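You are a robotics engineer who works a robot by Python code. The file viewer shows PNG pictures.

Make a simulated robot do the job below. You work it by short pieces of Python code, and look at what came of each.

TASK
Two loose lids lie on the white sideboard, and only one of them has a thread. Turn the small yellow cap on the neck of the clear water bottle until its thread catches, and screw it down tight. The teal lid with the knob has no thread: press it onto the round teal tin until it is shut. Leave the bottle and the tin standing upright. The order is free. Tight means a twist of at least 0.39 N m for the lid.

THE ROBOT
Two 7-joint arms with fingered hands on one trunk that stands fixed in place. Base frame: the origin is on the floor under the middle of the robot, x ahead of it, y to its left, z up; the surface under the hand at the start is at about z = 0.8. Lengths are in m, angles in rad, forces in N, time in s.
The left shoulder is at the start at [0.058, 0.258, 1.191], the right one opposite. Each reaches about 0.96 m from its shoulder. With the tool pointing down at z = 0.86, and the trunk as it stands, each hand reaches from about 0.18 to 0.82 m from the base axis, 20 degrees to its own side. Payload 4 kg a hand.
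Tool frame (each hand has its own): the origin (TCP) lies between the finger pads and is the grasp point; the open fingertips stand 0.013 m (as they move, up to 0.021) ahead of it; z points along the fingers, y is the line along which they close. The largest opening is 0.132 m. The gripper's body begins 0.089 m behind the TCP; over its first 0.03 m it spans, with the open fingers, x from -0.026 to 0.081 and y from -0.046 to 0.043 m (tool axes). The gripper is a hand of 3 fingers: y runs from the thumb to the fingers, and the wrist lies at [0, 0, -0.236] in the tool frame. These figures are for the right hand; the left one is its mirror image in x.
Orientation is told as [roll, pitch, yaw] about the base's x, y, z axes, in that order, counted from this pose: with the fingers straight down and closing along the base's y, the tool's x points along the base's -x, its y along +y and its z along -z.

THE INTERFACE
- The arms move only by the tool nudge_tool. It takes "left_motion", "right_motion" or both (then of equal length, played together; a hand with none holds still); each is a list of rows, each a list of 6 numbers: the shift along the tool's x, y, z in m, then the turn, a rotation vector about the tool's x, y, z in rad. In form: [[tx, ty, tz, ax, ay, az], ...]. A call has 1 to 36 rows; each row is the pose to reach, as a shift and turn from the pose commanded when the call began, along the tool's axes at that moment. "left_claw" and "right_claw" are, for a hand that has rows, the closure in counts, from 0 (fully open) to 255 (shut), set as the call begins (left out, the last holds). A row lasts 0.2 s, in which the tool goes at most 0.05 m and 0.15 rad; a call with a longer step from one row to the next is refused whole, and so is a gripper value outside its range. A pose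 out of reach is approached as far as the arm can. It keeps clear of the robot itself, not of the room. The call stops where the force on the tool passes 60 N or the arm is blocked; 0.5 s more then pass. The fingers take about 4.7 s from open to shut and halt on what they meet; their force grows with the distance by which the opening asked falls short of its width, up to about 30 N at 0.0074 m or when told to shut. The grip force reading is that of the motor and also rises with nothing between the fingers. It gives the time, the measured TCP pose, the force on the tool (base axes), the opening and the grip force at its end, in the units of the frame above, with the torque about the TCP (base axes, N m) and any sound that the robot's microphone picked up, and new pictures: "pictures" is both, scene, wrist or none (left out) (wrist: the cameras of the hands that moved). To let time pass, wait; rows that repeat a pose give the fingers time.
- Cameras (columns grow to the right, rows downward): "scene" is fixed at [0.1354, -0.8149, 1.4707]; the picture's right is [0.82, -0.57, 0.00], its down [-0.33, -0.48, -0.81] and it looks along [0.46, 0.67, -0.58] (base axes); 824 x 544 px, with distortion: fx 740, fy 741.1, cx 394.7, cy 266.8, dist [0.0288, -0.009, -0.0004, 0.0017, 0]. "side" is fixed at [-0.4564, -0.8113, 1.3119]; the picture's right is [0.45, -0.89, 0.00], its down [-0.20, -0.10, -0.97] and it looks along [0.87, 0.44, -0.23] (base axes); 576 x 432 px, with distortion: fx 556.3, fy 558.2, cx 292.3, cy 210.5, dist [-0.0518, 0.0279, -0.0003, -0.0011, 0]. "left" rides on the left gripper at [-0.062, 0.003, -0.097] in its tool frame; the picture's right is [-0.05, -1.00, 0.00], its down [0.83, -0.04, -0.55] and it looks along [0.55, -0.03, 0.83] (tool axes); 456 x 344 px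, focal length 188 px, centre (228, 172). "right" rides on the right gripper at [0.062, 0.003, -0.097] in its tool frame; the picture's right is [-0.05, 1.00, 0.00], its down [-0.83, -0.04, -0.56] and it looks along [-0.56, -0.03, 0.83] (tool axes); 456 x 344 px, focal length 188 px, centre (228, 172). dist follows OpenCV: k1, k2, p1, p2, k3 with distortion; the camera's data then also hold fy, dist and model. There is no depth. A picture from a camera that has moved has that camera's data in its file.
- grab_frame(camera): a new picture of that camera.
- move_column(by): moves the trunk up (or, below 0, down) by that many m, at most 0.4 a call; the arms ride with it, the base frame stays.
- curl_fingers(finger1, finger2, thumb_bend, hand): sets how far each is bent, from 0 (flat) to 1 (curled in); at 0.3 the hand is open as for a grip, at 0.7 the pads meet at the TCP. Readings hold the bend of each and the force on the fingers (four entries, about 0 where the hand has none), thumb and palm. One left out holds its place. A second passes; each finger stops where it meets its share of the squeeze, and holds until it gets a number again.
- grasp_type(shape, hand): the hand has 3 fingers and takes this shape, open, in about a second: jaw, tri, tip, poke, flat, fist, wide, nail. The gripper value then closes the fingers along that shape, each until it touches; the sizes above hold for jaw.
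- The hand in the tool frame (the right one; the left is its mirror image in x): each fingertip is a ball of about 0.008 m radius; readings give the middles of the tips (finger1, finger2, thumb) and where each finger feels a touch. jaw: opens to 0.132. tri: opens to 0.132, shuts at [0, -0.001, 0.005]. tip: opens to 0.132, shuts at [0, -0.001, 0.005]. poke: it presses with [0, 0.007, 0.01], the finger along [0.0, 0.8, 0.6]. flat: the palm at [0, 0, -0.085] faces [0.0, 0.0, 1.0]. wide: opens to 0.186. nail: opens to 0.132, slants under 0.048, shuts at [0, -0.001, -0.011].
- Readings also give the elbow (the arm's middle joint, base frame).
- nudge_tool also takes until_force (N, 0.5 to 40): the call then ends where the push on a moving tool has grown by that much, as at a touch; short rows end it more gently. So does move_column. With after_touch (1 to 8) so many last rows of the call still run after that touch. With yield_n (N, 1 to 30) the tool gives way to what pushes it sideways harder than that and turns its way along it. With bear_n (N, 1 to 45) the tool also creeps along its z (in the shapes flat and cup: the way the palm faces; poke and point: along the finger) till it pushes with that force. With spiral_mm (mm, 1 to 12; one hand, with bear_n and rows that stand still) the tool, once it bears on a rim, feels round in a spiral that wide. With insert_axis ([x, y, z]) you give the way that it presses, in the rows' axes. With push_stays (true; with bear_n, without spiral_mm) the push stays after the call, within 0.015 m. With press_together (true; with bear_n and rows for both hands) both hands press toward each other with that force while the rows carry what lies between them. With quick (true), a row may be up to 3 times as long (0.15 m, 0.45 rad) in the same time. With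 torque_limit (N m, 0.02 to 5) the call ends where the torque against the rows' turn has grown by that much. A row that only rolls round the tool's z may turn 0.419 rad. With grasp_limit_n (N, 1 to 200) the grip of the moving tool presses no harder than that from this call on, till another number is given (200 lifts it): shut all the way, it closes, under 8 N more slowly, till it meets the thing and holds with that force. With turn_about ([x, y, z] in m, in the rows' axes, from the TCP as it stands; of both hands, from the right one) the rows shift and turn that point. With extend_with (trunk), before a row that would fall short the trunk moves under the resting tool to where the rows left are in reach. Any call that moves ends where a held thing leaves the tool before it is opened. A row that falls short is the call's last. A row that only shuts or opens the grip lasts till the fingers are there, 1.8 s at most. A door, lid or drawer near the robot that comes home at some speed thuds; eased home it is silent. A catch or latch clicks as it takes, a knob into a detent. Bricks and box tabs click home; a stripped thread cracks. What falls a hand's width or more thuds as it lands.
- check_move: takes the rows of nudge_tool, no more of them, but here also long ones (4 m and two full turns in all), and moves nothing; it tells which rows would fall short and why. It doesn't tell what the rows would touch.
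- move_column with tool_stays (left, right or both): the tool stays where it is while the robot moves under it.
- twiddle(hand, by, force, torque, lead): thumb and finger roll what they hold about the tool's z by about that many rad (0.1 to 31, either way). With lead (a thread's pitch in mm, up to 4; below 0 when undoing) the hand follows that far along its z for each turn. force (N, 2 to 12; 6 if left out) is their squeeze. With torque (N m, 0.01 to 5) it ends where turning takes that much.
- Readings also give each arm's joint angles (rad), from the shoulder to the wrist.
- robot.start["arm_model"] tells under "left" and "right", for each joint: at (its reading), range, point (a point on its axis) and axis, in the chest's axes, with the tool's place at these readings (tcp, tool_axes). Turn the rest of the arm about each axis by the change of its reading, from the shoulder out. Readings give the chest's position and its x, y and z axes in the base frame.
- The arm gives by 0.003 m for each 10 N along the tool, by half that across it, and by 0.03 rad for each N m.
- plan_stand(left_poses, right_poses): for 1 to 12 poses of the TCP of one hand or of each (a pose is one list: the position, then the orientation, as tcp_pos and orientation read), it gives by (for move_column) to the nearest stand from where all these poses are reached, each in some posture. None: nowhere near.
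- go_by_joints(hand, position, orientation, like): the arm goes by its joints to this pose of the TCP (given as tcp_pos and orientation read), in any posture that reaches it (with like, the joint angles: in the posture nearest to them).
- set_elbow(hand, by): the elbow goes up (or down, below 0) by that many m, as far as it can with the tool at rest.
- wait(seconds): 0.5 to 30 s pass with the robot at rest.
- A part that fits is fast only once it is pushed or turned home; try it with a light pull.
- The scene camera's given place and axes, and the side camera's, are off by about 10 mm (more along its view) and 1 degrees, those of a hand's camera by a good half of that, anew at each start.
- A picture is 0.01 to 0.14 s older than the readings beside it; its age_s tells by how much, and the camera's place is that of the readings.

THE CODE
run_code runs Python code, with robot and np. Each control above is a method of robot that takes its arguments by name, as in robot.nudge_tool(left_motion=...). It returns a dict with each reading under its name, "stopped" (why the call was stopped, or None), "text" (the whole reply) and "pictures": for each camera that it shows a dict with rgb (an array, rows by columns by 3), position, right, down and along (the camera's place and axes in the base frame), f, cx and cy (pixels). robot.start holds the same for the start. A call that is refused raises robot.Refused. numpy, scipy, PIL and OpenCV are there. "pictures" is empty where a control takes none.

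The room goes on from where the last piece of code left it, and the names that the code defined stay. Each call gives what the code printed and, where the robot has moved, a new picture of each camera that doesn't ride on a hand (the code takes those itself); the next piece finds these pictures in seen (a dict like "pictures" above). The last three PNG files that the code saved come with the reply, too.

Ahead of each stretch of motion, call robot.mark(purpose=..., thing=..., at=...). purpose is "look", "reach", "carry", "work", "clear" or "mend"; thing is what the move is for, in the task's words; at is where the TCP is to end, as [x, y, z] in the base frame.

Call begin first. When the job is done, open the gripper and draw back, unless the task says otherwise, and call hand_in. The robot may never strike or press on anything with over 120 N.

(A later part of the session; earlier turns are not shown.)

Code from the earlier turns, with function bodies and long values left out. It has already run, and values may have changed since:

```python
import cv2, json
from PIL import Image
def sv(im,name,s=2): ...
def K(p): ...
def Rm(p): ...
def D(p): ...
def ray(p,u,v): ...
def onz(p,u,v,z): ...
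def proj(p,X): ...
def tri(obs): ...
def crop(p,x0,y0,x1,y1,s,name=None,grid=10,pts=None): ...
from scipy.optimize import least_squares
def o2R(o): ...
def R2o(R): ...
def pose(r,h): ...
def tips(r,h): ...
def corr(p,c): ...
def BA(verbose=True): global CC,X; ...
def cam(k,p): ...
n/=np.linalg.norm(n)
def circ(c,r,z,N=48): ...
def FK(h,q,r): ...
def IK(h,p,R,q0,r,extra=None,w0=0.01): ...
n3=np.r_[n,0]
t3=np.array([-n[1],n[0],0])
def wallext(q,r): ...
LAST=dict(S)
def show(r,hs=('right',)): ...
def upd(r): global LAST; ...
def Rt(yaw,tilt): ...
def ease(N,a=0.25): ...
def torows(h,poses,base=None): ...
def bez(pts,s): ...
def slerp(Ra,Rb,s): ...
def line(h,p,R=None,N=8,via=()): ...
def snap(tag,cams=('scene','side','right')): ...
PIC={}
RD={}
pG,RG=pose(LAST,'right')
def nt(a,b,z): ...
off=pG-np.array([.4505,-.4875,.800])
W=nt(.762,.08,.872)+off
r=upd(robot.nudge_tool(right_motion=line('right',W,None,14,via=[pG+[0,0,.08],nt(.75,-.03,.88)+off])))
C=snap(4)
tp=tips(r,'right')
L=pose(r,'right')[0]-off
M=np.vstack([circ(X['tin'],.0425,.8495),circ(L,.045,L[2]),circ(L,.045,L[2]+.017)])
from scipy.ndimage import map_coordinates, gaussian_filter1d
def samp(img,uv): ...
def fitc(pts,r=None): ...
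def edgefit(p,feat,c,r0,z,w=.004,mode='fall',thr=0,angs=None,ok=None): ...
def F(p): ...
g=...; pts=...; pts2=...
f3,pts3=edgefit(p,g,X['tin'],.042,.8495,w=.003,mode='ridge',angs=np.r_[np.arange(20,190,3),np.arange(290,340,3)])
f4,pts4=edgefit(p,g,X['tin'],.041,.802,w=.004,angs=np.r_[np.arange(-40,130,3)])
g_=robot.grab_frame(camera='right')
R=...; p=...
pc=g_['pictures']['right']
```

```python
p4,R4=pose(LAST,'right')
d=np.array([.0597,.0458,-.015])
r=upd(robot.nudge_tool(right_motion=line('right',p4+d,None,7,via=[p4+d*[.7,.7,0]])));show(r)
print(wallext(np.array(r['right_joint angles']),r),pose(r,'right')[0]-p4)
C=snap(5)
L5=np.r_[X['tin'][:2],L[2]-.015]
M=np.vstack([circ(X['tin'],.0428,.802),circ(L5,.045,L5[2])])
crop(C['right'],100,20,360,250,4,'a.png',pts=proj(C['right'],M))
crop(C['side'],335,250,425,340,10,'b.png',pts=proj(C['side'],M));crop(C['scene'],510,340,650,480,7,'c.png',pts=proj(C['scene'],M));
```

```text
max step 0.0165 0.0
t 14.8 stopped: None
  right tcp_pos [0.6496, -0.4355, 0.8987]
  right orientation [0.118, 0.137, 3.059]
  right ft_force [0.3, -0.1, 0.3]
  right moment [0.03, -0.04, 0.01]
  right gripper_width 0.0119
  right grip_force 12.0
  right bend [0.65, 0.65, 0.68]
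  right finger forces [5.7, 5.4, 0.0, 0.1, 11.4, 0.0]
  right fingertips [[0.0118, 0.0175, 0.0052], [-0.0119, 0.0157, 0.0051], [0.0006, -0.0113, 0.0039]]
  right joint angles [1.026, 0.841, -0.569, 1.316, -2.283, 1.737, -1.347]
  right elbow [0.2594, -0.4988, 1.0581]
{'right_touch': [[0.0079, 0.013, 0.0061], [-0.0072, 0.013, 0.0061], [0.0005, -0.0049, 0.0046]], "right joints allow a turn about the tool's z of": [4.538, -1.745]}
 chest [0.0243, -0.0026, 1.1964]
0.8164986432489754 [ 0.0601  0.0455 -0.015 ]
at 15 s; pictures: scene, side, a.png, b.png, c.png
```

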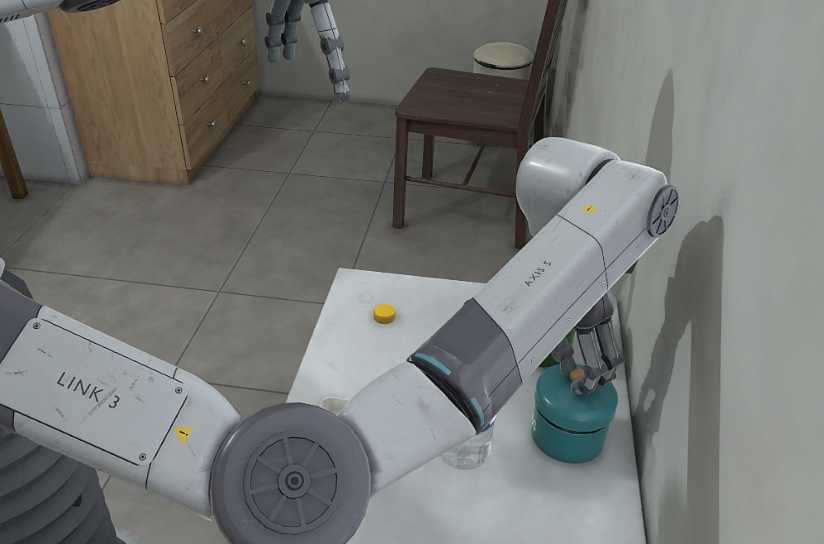

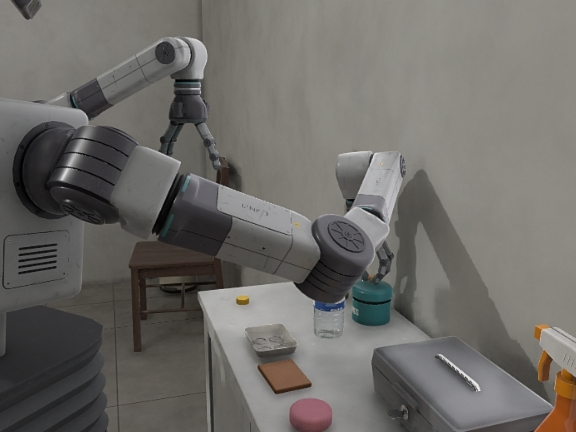

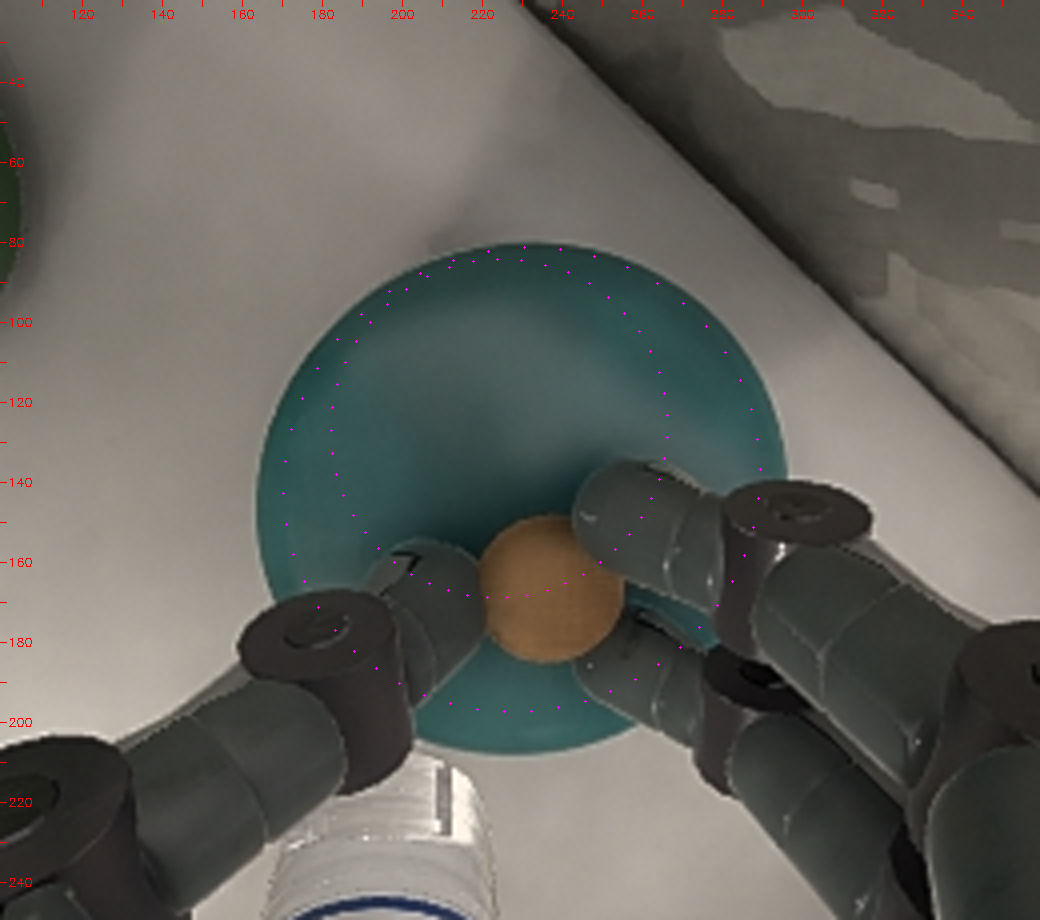

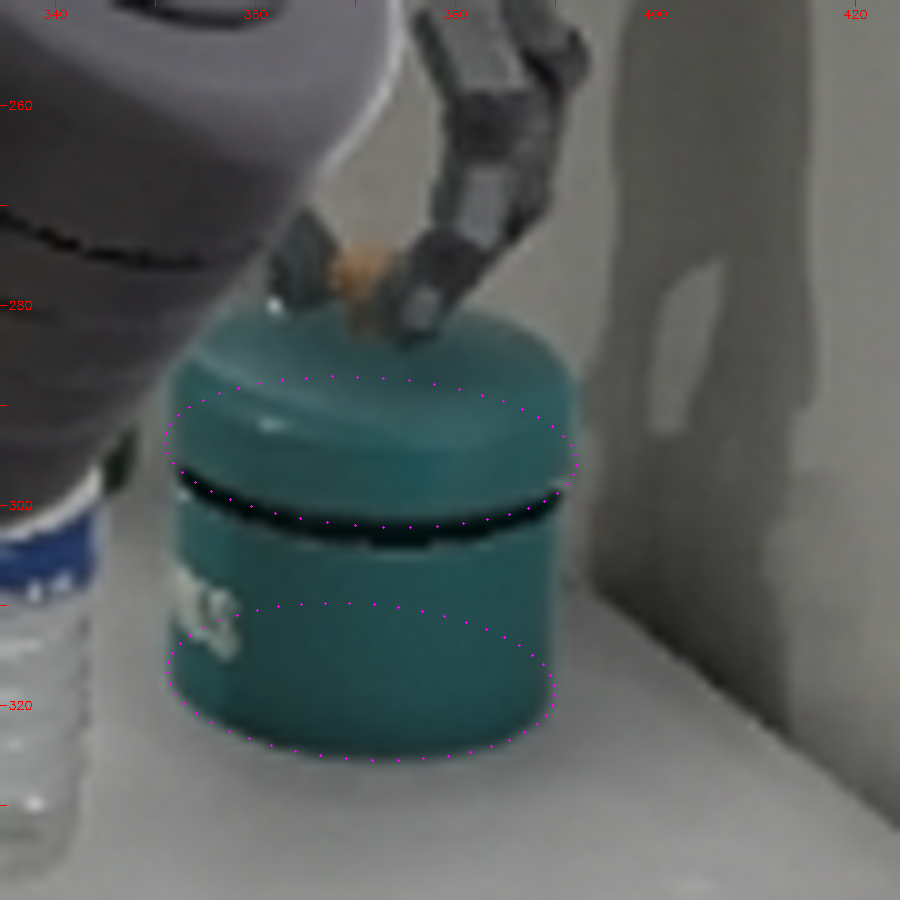

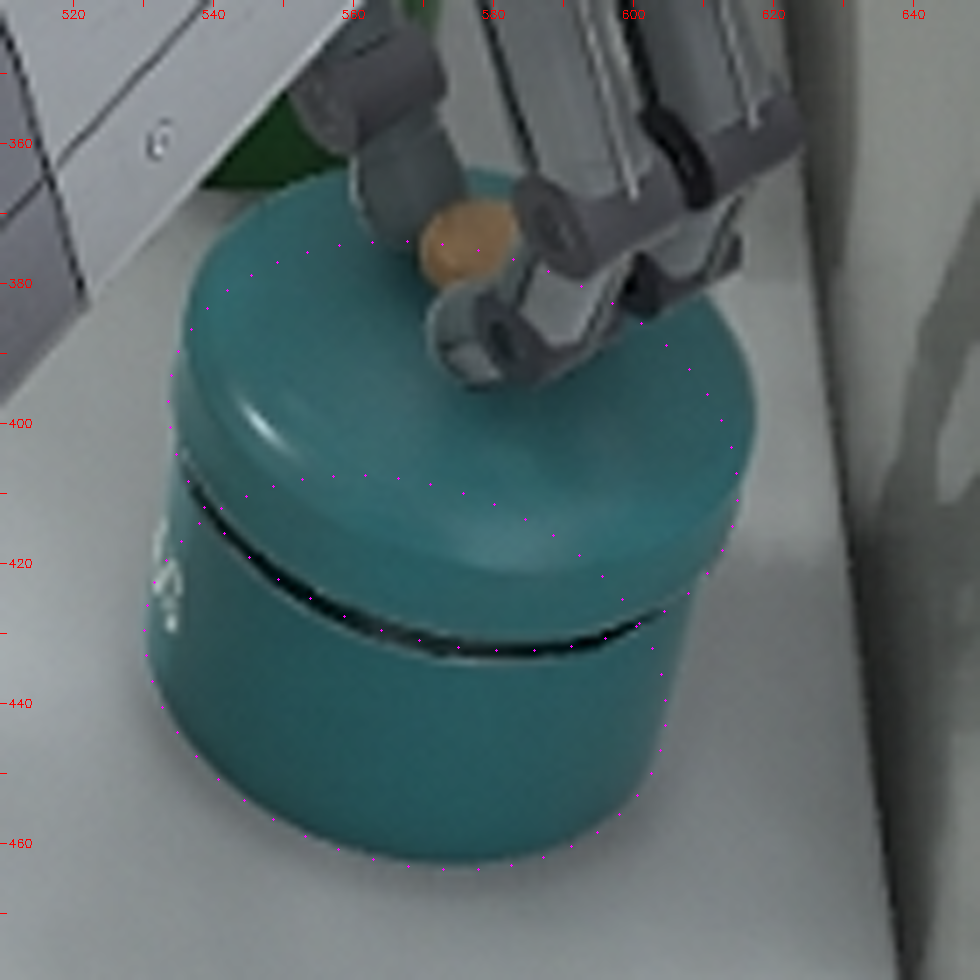

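```python
p5,R5=pose(LAST,'right')
poses=[(p5+np.array([-.0004,.0003,0])*min(1,i/2)+[0,0,-.0025*i],R5) for i in range(1,13)]
r=upd(robot.nudge_tool(right_motion=torows('right',poses),until_force=5));show(r)
print(pose(r,'right')[0]-p5)
C=snap(6)
crop(C['right'],100,20,360,250,4,'a.png')
crop(C['side'],335,250,425,340,10,'b.png',pts=proj(C['side'],M[:48]));crop(C['scene'],510,340,650,480,7,'c.png',pts=proj(C['scene'],M[:48]));
```

```text
max step 0.0025 0.0
t 17.5 stopped: stopped in row 11 (right hand): the force on the tool changed by as much as was asked; the commanded pose now lies on the row's line, as far along as the tool got
  right tcp_pos [0.65, -0.4344, 0.8784]
  right orientation [0.118, 0.139, 3.059]
  right ft_force [0.0, -1.2, -0.7]
  right moment [-0.04, -0.01, 0.02]
  right gripper_width 0.0118
  right grip_force 12.4
  right bend [0.65, 0.65, 0.68]
  right finger forces [6.5, 5.7, 0.0, 0.0, 11.3, 0.0]
  right fingertips [[0.0118, 0.0175, 0.0052], [-0.0119, 0.0157, 0.0051], [0.0006, -0.0113, 0.0039]]
  right joint angles [1.002, 0.84, -0.579, 1.304, -2.286, 1.695, -1.346]
  right elbow [0.2589, -0.4979, 1.0538]
{'right_touch': [[0.0082, 0.0136, 0.0053], [-0.0071, 0.0135, 0.0059], [0.0012, -0.0049, 0.0055]], "right joints allow a turn about the tool's z of": [4.538, -1.745], 'heard': 'snap', 'stopped in row 11 (right hand)': "the force on the tool changed by as much as was asked; the commanded pose now lies on the row's line, as far along as the tool got"}
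 chest [0.0242, -0.0027, 1.1963]
[ 0.0004  0.0011 -0.0203]
at 18 s; pictures: scene, side, a.png, b.png, c.png
```

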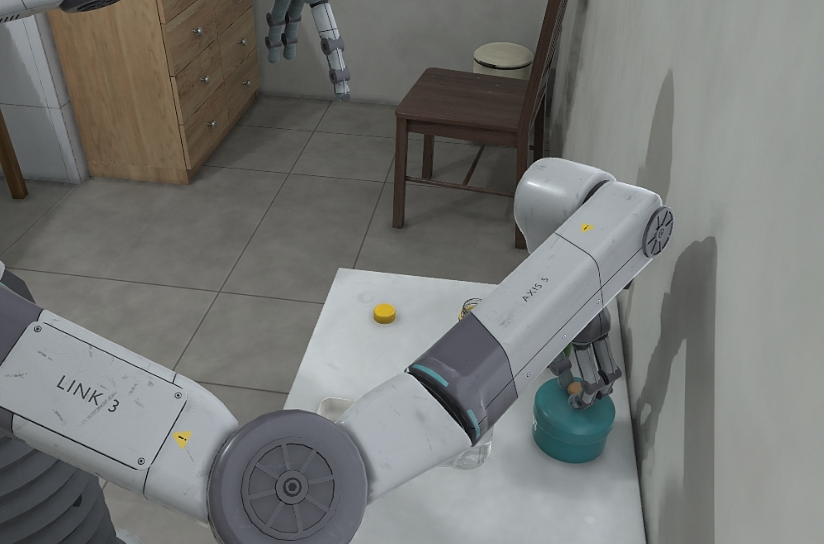

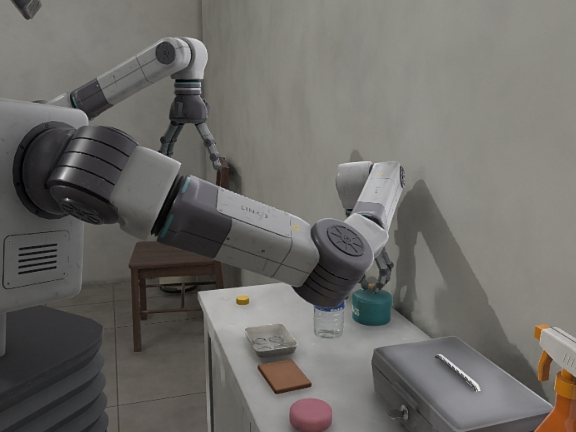

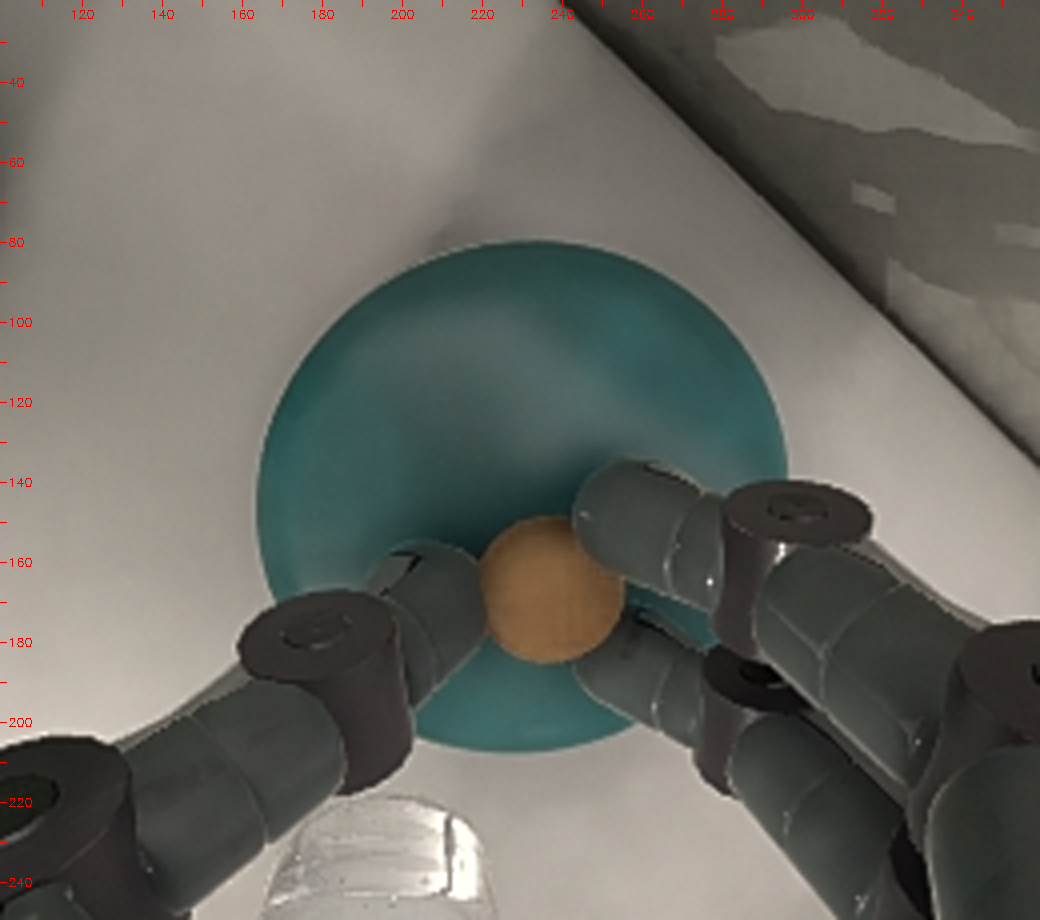

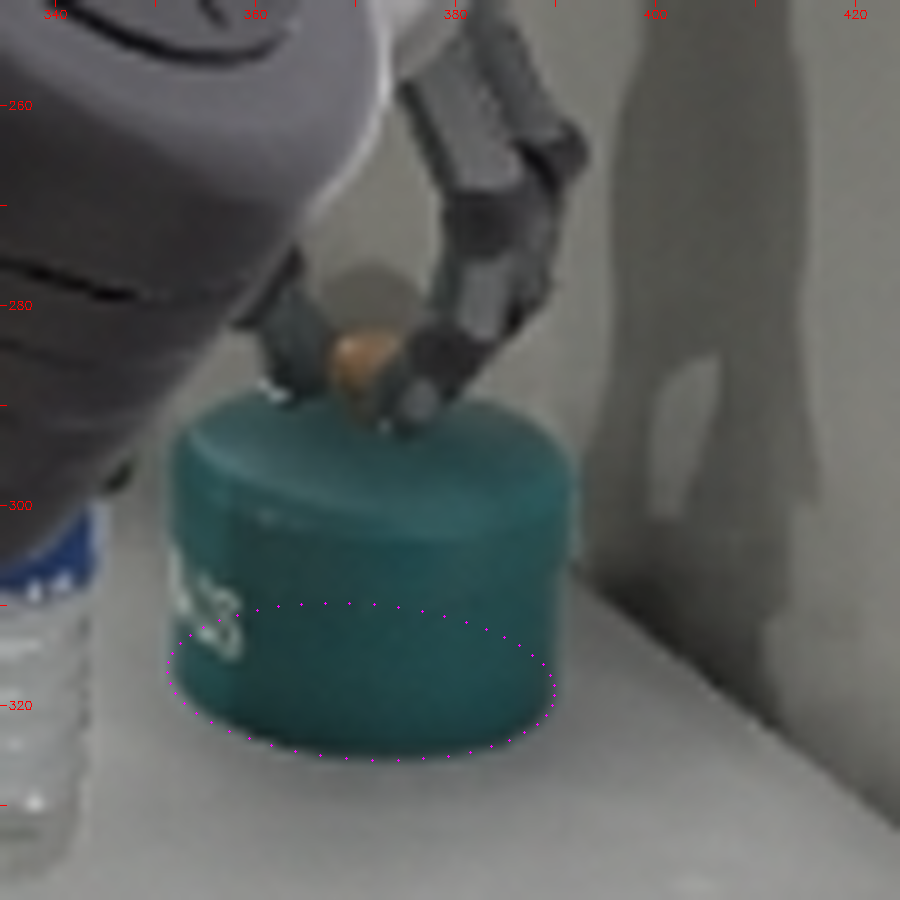

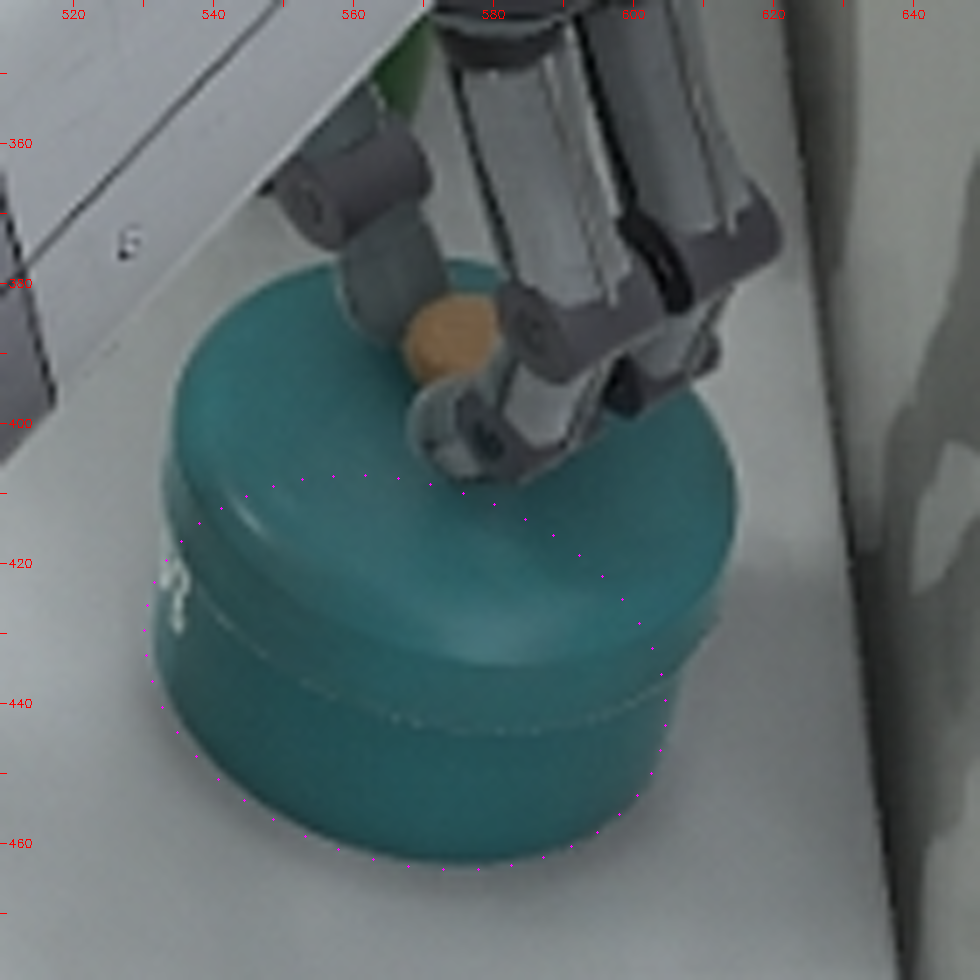

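```python
p6,R6=pose(LAST,'right')
robot.mark(purpose='work',thing='teal lid with the knob',at=p6.round(3).tolist())
poses=[(p6+[0,0,-.0012*i],R6) for i in range(1,7)]
r=upd(robot.nudge_tool(right_motion=torows('right',poses),until_force=14));show(r)
C=snap(7);a=crop(C['scene'],510,340,650,480,4,pts=proj(C['scene'],M[:48]));a2=crop(C['side'],335,260,405,340,8,pts=proj(C['side'],M[:48]))
r=upd(robot.nudge_tool(right_motion=line('right',p6+[0,0,.006],R6,3)));show(r)
C=snap(8);b=crop(C['scene'],510,340,650,480,4,pts=proj(C['scene'],M[:48]));b2=crop(C['side'],335,260,405,340,8,pts=proj(C['side'],M[:48]))
Image.fromarray(np.hstack([a,b])).save('a.png');Image.fromarray(np.hstack([a2,b2])).save('b.png')
```

```text
max step 0.0012 0.0
t 18.9 stopped: None
  right tcp_pos [0.6502, -0.4337, 0.8776]
  right orientation [0.116, 0.145, 3.059]
  right ft_force [-0.9, -0.3, 10.2]
  right moment [0.04, 0.02, 0.0]
  right gripper_width 0.012
  right grip_force 12.0
  right bend [0.65, 0.65, 0.68]
  right finger forces [8.7, 7.0, 0.0, 0.0, 18.9, 0.0]
  right fingertips [[0.0118, 0.0175, 0.0052], [-0.0119, 0.0157, 0.0051], [-0.0008, -0.0107, 0.0033]]
  right joint angles [0.998, 0.838, -0.581, 1.299, -2.285, 1.686, -1.347]
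  right elbow [0.2565, -0.4997, 1.0546]
{'right_touch': [[0.007, 0.0132, 0.0053], [-0.0071, 0.0137, 0.0043], [-0.0012, -0.0074, 0.0072]], "right joints allow a turn about the tool's z of": [4.538, -1.745]}
 chest [0.022, -0.0022, 1.1961]
max step 0.0029 0.00271052330213689
t 20.0 stopped: None
  right tcp_pos [0.6491, -0.4357, 0.8789]
  right orientation [0.117, 0.142, 3.06]
  right ft_force [1.0, 0.1, 0.4]
  right moment [-0.04, -0.03, 0.0]
  right gripper_width 0.0119
  right grip_force 12.4
  right bend [0.65, 0.65, 0.68]
  right finger forces [6.7, 5.7, 0.1, 0.0, 11.2, 0.0]
  right fingertips [[0.0118, 0.0175, 0.0052], [-0.0119, 0.0157, 0.0051], [0.0005, -0.0108, 0.0039]]
  right joint angles [1.0, 0.843, -0.581, 1.306, -2.283, 1.693, -1.344]
  right elbow [0.2529, -0.4999, 1.056]
{'right_touch': [[0.0083, 0.0128, 0.0064], [-0.0068, 0.0114, 0.0062], [0.0007, -0.0046, 0.005]], "right joints allow a turn about the tool's z of": [4.538, -1.745]}
 chest [0.0232, -0.0017, 1.195]
at 20 s; pictures: scene, side, a.png, b.png
```

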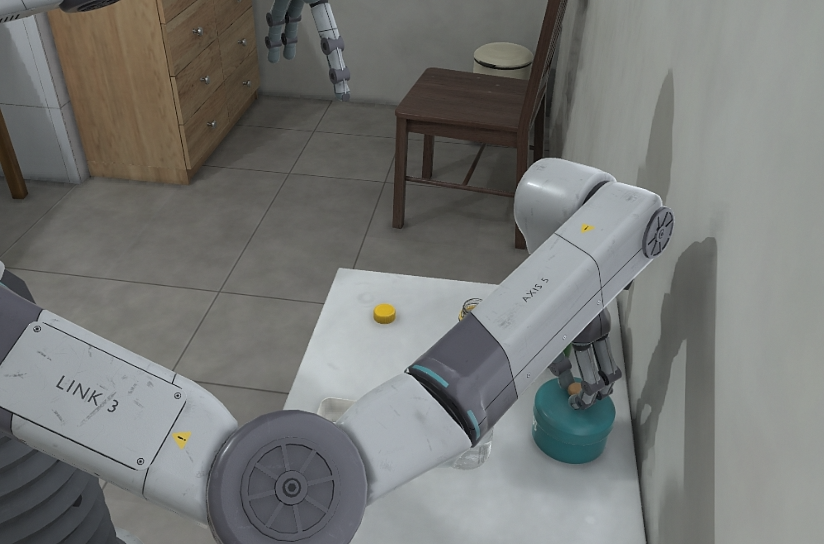

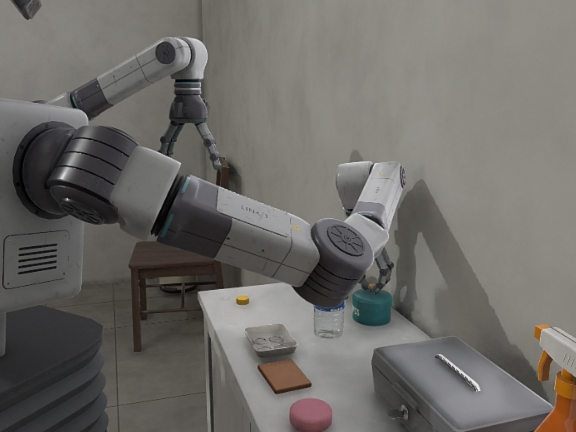

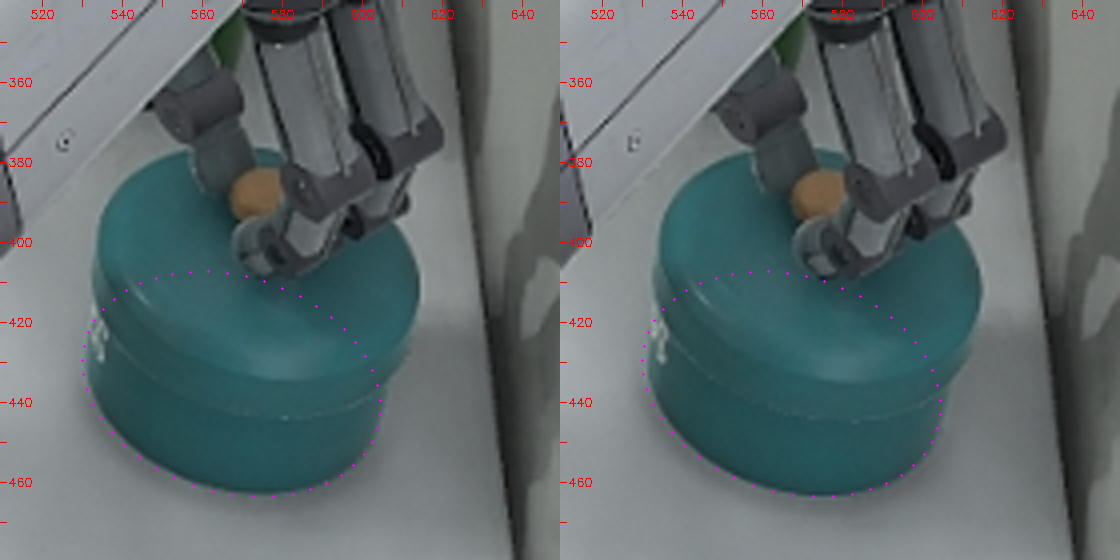

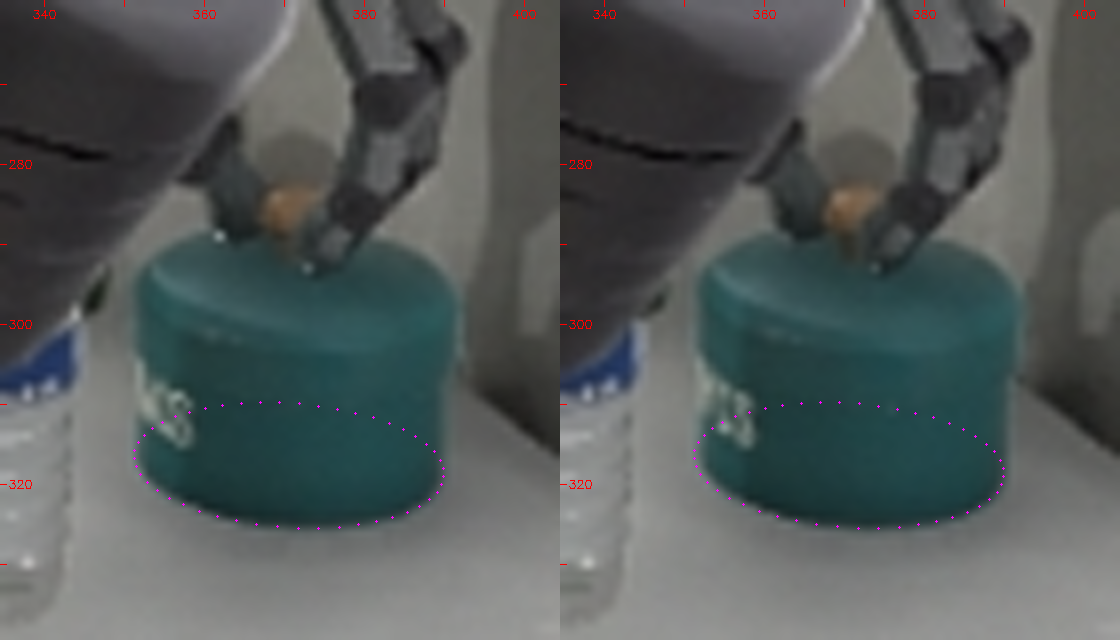

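```python
p8,R8=pose(LAST,'right')
r=upd(robot.nudge_tool(right_motion=line('right',p8+[0,0,.006],R8,2)));show(r)
C=snap(9);a=crop(C['scene'],510,340,650,480,4,pts=proj(C['scene'],M[:48]));a2=crop(C['side'],335,260,405,340,8,pts=proj(C['side'],M[:48]))
Image.fromarray(np.hstack([b,a])).save('a.png');Image.fromarray(np.hstack([b2,a2])).save('b.png')
```

```text
max step 0.003 0.0
t 20.7 stopped: None
  right tcp_pos [0.6482, -0.4357, 0.8846]
  right orientation [0.117, 0.142, 3.06]
  right ft_force [-0.4, -0.5, -0.6]
  right moment [-0.03, -0.05, -0.03]
  right gripper_width 0.0121
  right grip_force 12.1
  right bend [0.65, 0.65, 0.68]
  right finger forces [6.2, 5.8, 0.0, 0.0, 11.1, 0.0]
  right fingertips [[0.0118, 0.0175, 0.0052], [-0.0119, 0.0157, 0.0051], [0.0005, -0.0108, 0.0039]]
  right joint angles [1.011, 0.843, -0.581, 1.309, -2.279, 1.703, -1.344]
  right elbow [0.2559, -0.5007, 1.0545]
{'right_touch': [[0.0075, 0.0123, 0.0061], [-0.0064, 0.0124, 0.0062], [-0.0004, -0.0055, 0.0052]], "right joints allow a turn about the tool's z of": [4.538, -1.745], 'heard': 'pop'}
 chest [0.0231, -0.0018, 1.1951]
at 21 s; pictures: scene, side, a.png, b.png
```

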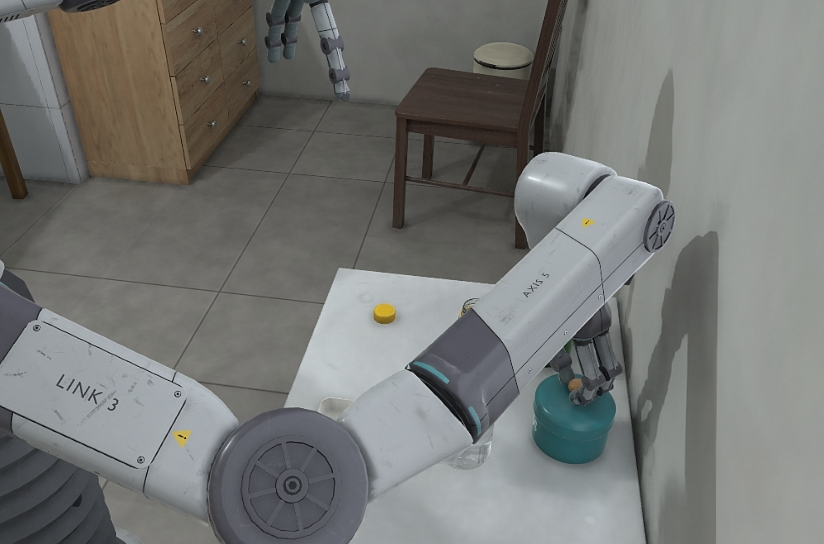

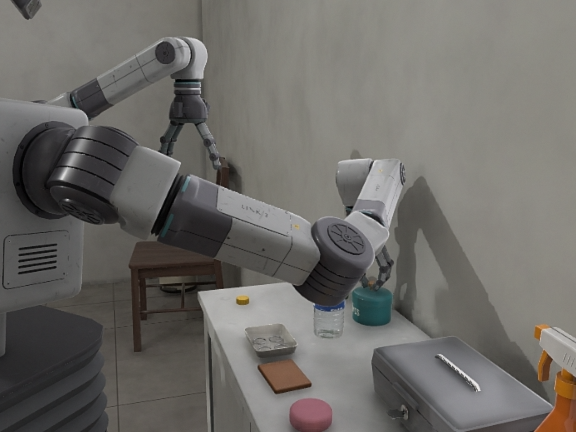

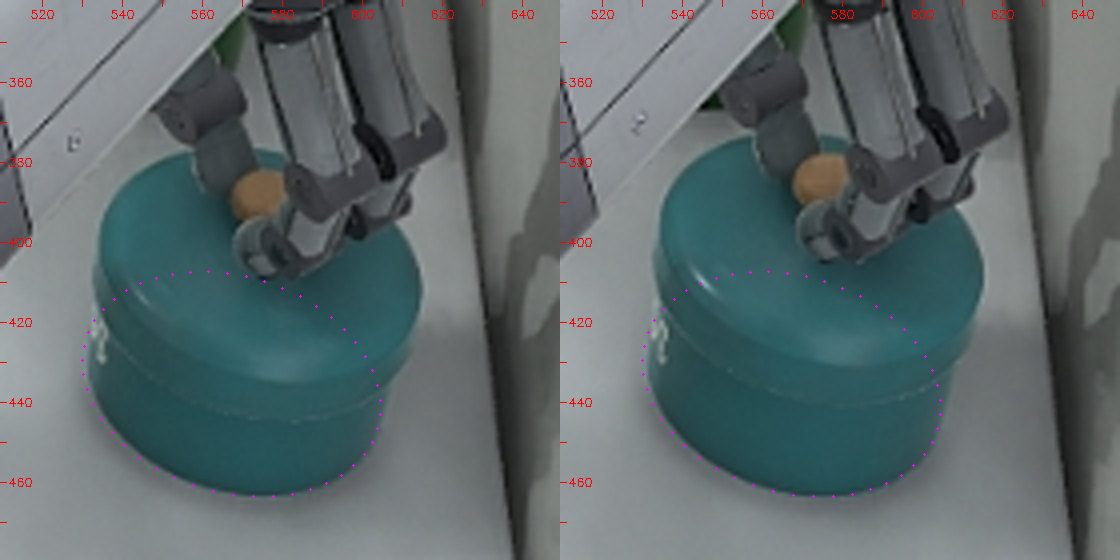

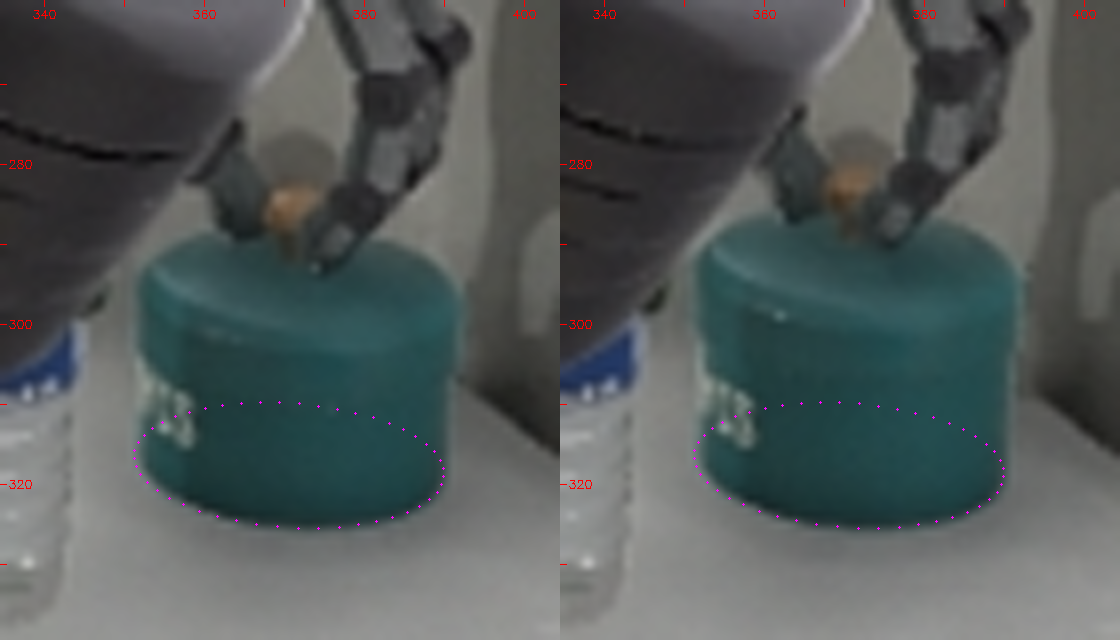

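```python
p9,R9=pose(LAST,'right')
robot.mark(purpose='mend',thing='teal lid with the knob',at=p6.round(3).tolist())
poses=[(p9+[0.0003,0,.005],R9),(p9+[0.0006,0,.011],R9),(p9+[0.0006,0,.011],R9),(p9+[0.0006,0,.011],R9)]
r=upd(robot.nudge_tool(right_motion=torows('right',poses)));show(r)
p10,R10=pose(LAST,'right')
dz=np.cumsum([.004]*3+[.002]*14)
r=upd(robot.nudge_tool(right_motion=torows('right',[(p10-[0,0,d],R10) for d in dz]),until_force=25));show(r)
C=snap(10);a=crop(C['scene'],510,340,650,480,4,pts=proj(C['scene'],M[:48]));a2=crop(C['side'],335,260,405,340,8,pts=proj(C['side'],M[:48]))
Image.fromarray(np.hstack([b,a])).save('a.png');Image.fromarray(np.hstack([b2,a2])).save('b.png');crop(C['right'],100,20,360,250,4,'c.png');
```

```text
max step 0.006 0.0
t 21.6 stopped: None
  right tcp_pos [0.6506, -0.4362, 0.8945]
  right orientation [0.117, 0.142, 3.06]
  right ft_force [-0.1, 1.0, 0.7]
  right moment [0.01, -0.01, 0.02]
  right gripper_width 0.0121
  right grip_force 11.7
  right bend [0.65, 0.65, 0.68]
  right finger forces [6.2, 5.5, 0.0, 0.0, 11.1, 0.2]
  right fingertips [[0.0118, 0.0175, 0.0052], [-0.0119, 0.0157, 0.0051], [0.0005, -0.0108, 0.0039]]
  right joint angles [1.028, 0.845, -0.581, 1.309, -2.276, 1.721, -1.347]
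  right elbow [0.2587, -0.5005, 1.0589]
{'left_mean force': [0.27, 0.14, 0.11], 'right_mean force': [-0.53, 0.09, -0.38], 'right_touch': [[0.0084, 0.0134, 0.0055], [-0.0069, 0.0126, 0.0059], [-0.0002, -0.0045, 0.0051]], "right joints allow a turn about the tool's z of": [4.538, -1.745]}
 chest [0.0231, -0.0017, 1.1951]
max step 0.004 0.0
t 25.1 stopped: stopped in row 15 (right hand): the force on the tool changed by as much as was asked; the commanded pose now lies on the row's line, as far along as the tool got
  right tcp_pos [0.6527, -0.435, 0.8778]
  right orientation [0.118, 0.146, 3.059]
  right ft_force [-0.3, -0.9, 3.2]
  right moment [-0.06, -0.01, 0.02]
  right gripper_width 0.0125
  right grip_force 12.2
  right bend [0.64, 0.65, 0.68]
  right finger forces [8.3, 6.0, 0.1, 0.0, 13.2, 0.0]
  right fingertips [[0.0118, 0.0175, 0.0052], [-0.0117, 0.0176, 0.0047], [-0.0003, -0.0113, 0.0028]]
  right joint angles [1.011, 0.845, -0.595, 1.297, -2.274, 1.682, -1.342]
  right elbow [0.2577, -0.5001, 1.054]
{'right_touch': [[0.0079, 0.0129, 0.0062], [-0.0069, 0.0129, 0.0053], [0.0007, -0.0052, 0.0049]], "right joints allow a turn about the tool's z of": [4.538, -1.745], 'heard': 'snap', 'stopped in row 15 (right hand)': "the force on the tool changed by as much as was asked; the commanded pose now lies on the row's line, as far along as the tool got"}
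 chest [0.0234, -0.0014, 1.1949]
at 25 s; pictures: scene, side, a.png, b.png, c.png
```

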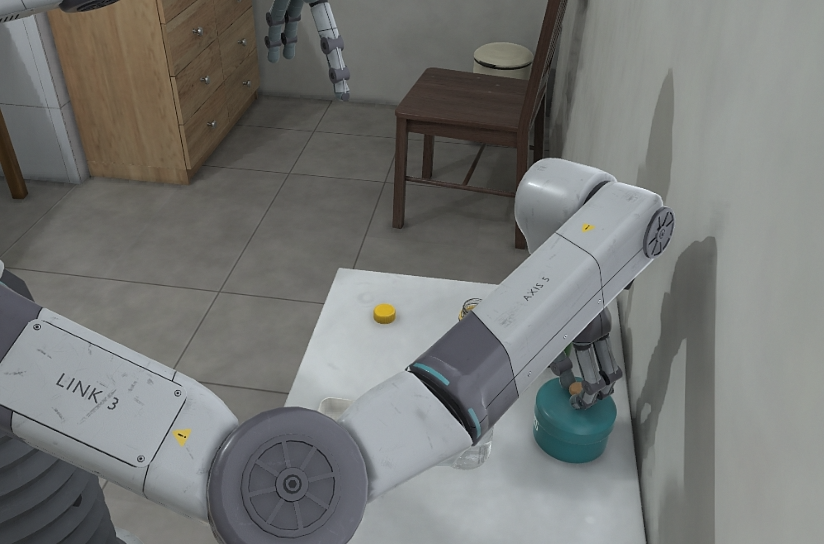

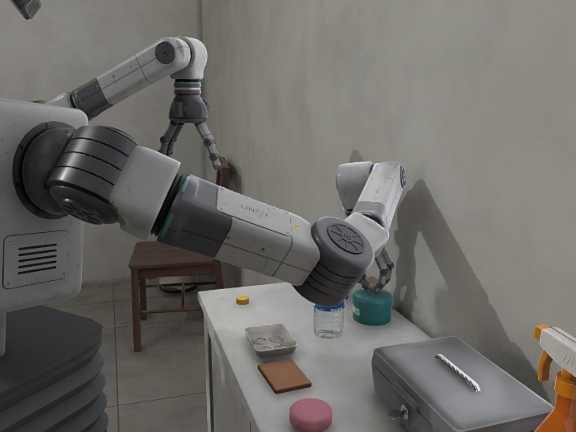

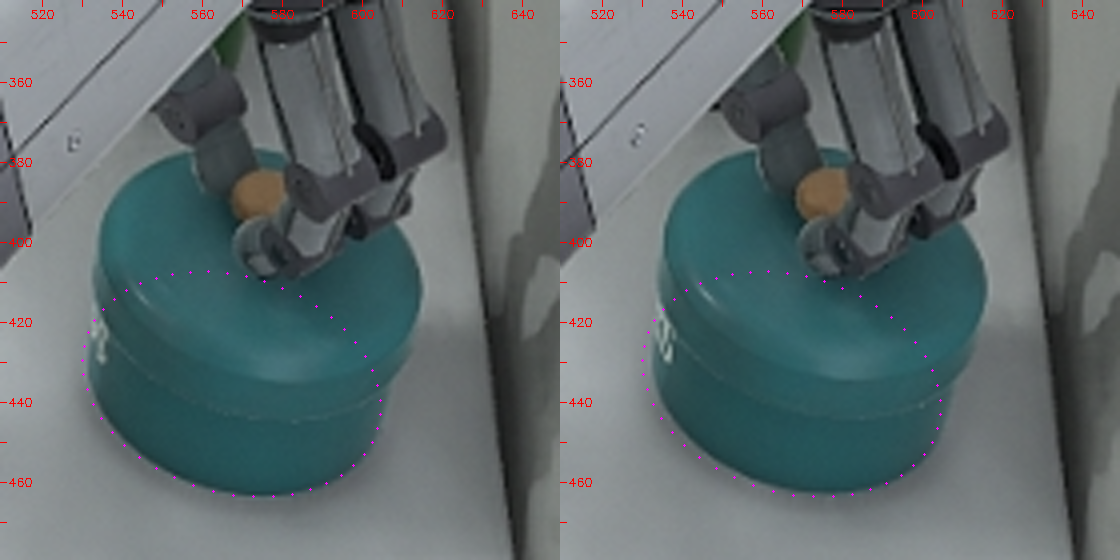

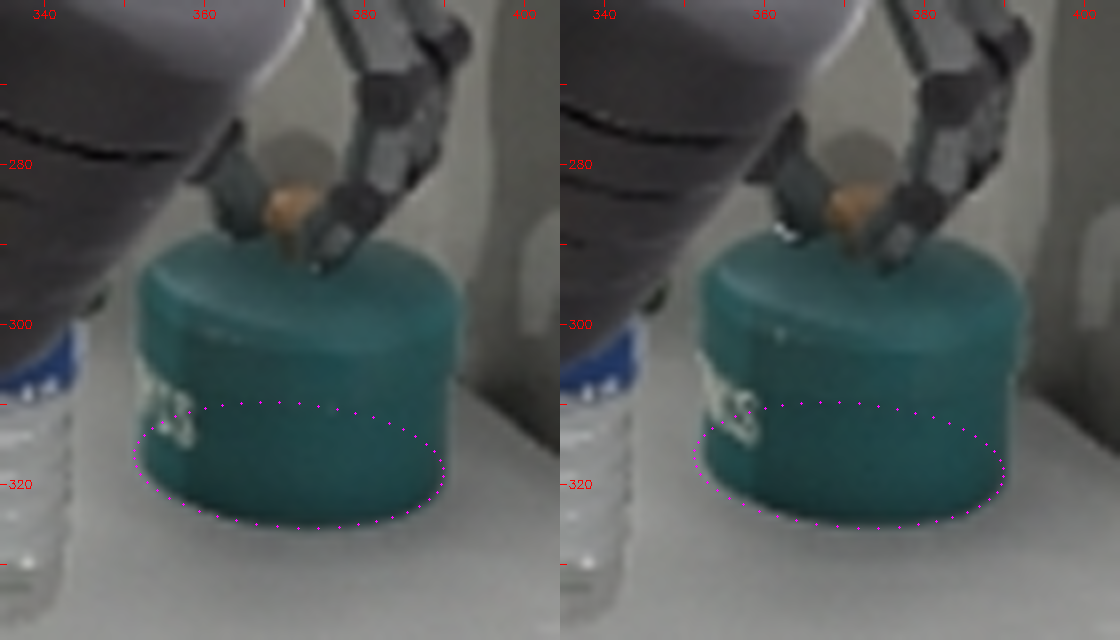

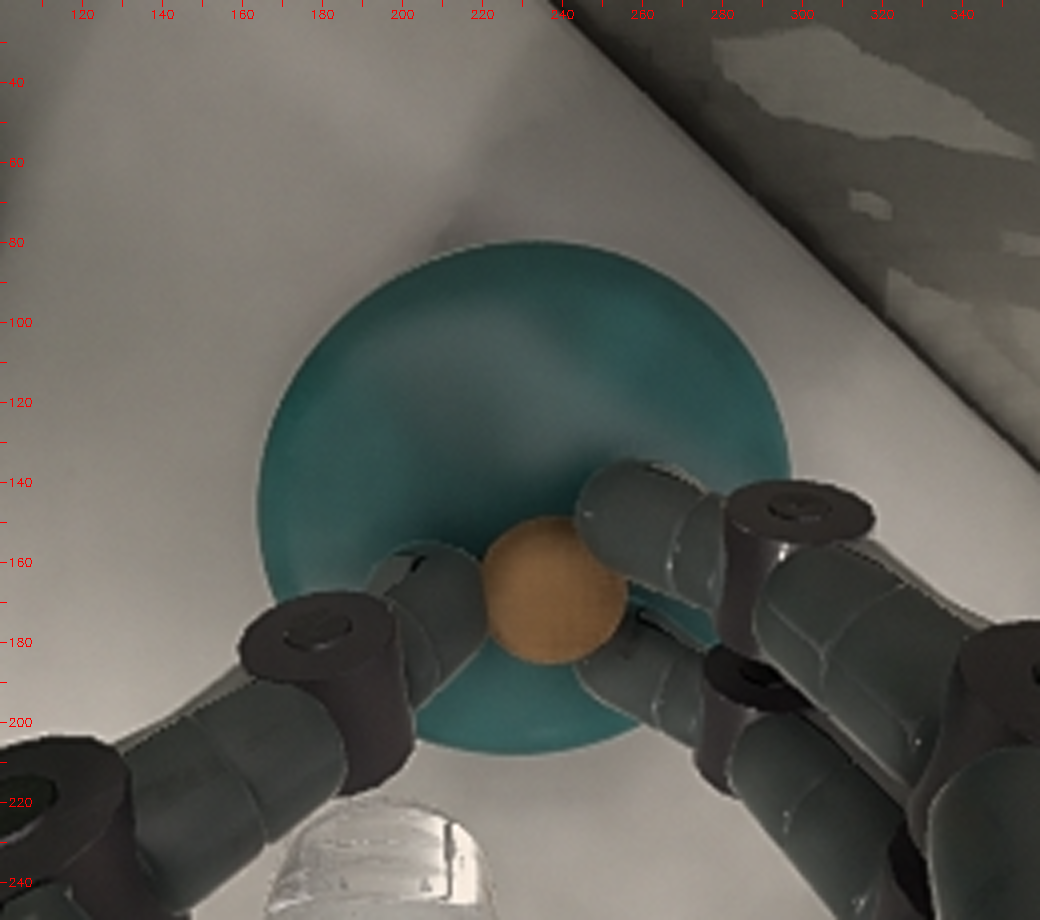

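```python
p11,R11=pose(LAST,'right')
up=lambda d: np.r_[R11.T@[0,0,d],0,0,0].tolist()
r=upd(robot.nudge_tool(right_motion=[up(.001),up(.002),up(.0025),up(.003),up(.003),up(.003),up(.003)]));show(r)
```

```text
t 26.9 stopped: None
  right tcp_pos [0.6503, -0.4347, 0.8793]
  right orientation [0.119, 0.143, 3.057]
  right ft_force [0.3, 0.0, -0.2]
  right moment [-0.03, 0.01, 0.01]
  right gripper_width 0.0112
  right grip_force 11.7
  right bend [0.64, 0.65, 0.68]
  right finger forces [7.3, 6.0, 0.0, 0.0, 10.7, 0.0]
  right fingertips [[0.0117, 0.017, 0.0063], [-0.0125, 0.0162, 0.0055], [-0.0005, -0.0108, 0.0041]]
  right joint angles [1.009, 0.846, -0.597, 1.302, -2.274, 1.686, -1.34]
  right elbow [0.2552, -0.5007, 1.0548]
{'left_mean force': [-0.09, 0.46, 0.13], 'right_mean force': [0.6, -0.19, 0.1], 'right_touch': [[0.0088, 0.0124, 0.0075], [-0.007, 0.013, 0.006], [0.0007, -0.0043, 0.0041]], "right joints allow a turn about the tool's z of": [4.538, -1.745]}
 chest [0.0231, -0.0017, 1.1951]
at 27 s; pictures: scene, side
```

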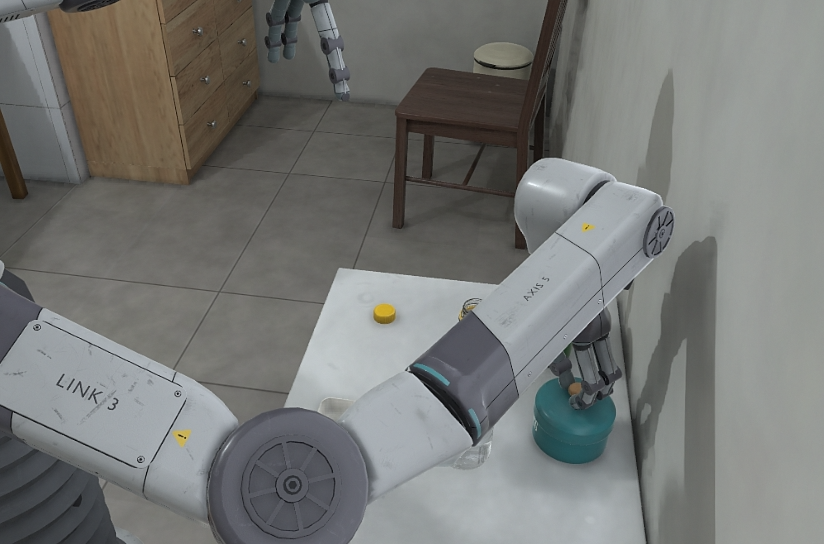

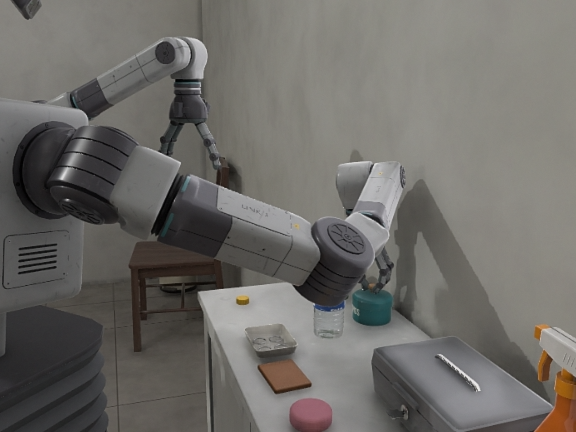

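```python
C=snap(11);b=crop(C['scene'],520,360,630,470,5);
r=upd(robot.nudge_tool(right_motion=[up(.0005),up(.001),up(.001),up(.001),up(.001)]));show(r)
C=snap(12);a=crop(C['scene'],520,360,630,470,5)
Image.fromarray(np.hstack([b,a])).save('a.png')
def shift(t1,t2,c,box):
    x0,y0,x1,y1=box
    A=cv2.GaussianBlur(F(PIC[(t1,c)])[1],(0,0),.8).astype(np.float32);B=cv2.GaussianBlur(F(PIC[(t2,c)])[1],(0,0),.8).astype(np.float32)
    W=np.array([[1,0,x0],[0,1,y0]],np.float32)
    _,W=cv2.findTransformECC(A[y0:y1,x0:x1].copy(),B,W,cv2.MOTION_TRANSLATION,(3,100,1e-6),None,1);return (W[:,2]-[x0,y0]).round(2)
for t in [6,7,8,9,11,12]: print(t,'tin base',shift(10,t,'scene',(535,447,605,470)),'lid',shift(10,t,'scene',(528,378,556,402)))
```

```text
t 28.2 stopped: None
  right tcp_pos [0.6502, -0.4347, 0.88]
  right orientation [0.117, 0.143, 3.057]
  right ft_force [1.0, -0.5, -0.4]
  right moment [-0.04, -0.04, -0.02]
  right gripper_width 0.0111
  right grip_force 12.0
  right bend [0.64, 0.65, 0.68]
  right finger forces [7.1, 6.1, 0.1, 0.0, 10.9, 0.0]
  right fingertips [[0.0117, 0.017, 0.0063], [-0.0125, 0.0162, 0.0055], [-0.0005, -0.0108, 0.0041]]
  right joint angles [1.012, 0.848, -0.597, 1.302, -2.272, 1.689, -1.34]
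  right elbow [0.2549, -0.5002, 1.0572]
{'left_mean force': [-0.03, -0.12, -0.24], 'right_mean force': [-0.09, 0.0, 0.0], 'right_touch': [[0.0081, 0.0126, 0.0074], [-0.0073, 0.0127, 0.0057], [0.0003, -0.0054, 0.0052]], "right joints allow a turn about the tool's z of": [4.538, -1.745], 'heard': 'pop'}
 chest [0.0231, -0.0017, 1.1951]
6 tin base [-1.14  0.11] lid [-1.21  0.21]
7 tin base [-1.52  0.05] lid [-1.5   0.13]
8 tin base [-1.16  0.54] lid [-1.07  0.41]
9 tin base [-1.22  0.72] lid [-1.05 -3.57]
11 tin base [-0.63  0.54] lid [-0.57  0.47]
12 tin base [-0.47  0.6 ] lid [-0.65 -0.42]
at 28 s; pictures: scene, side, a.png
```

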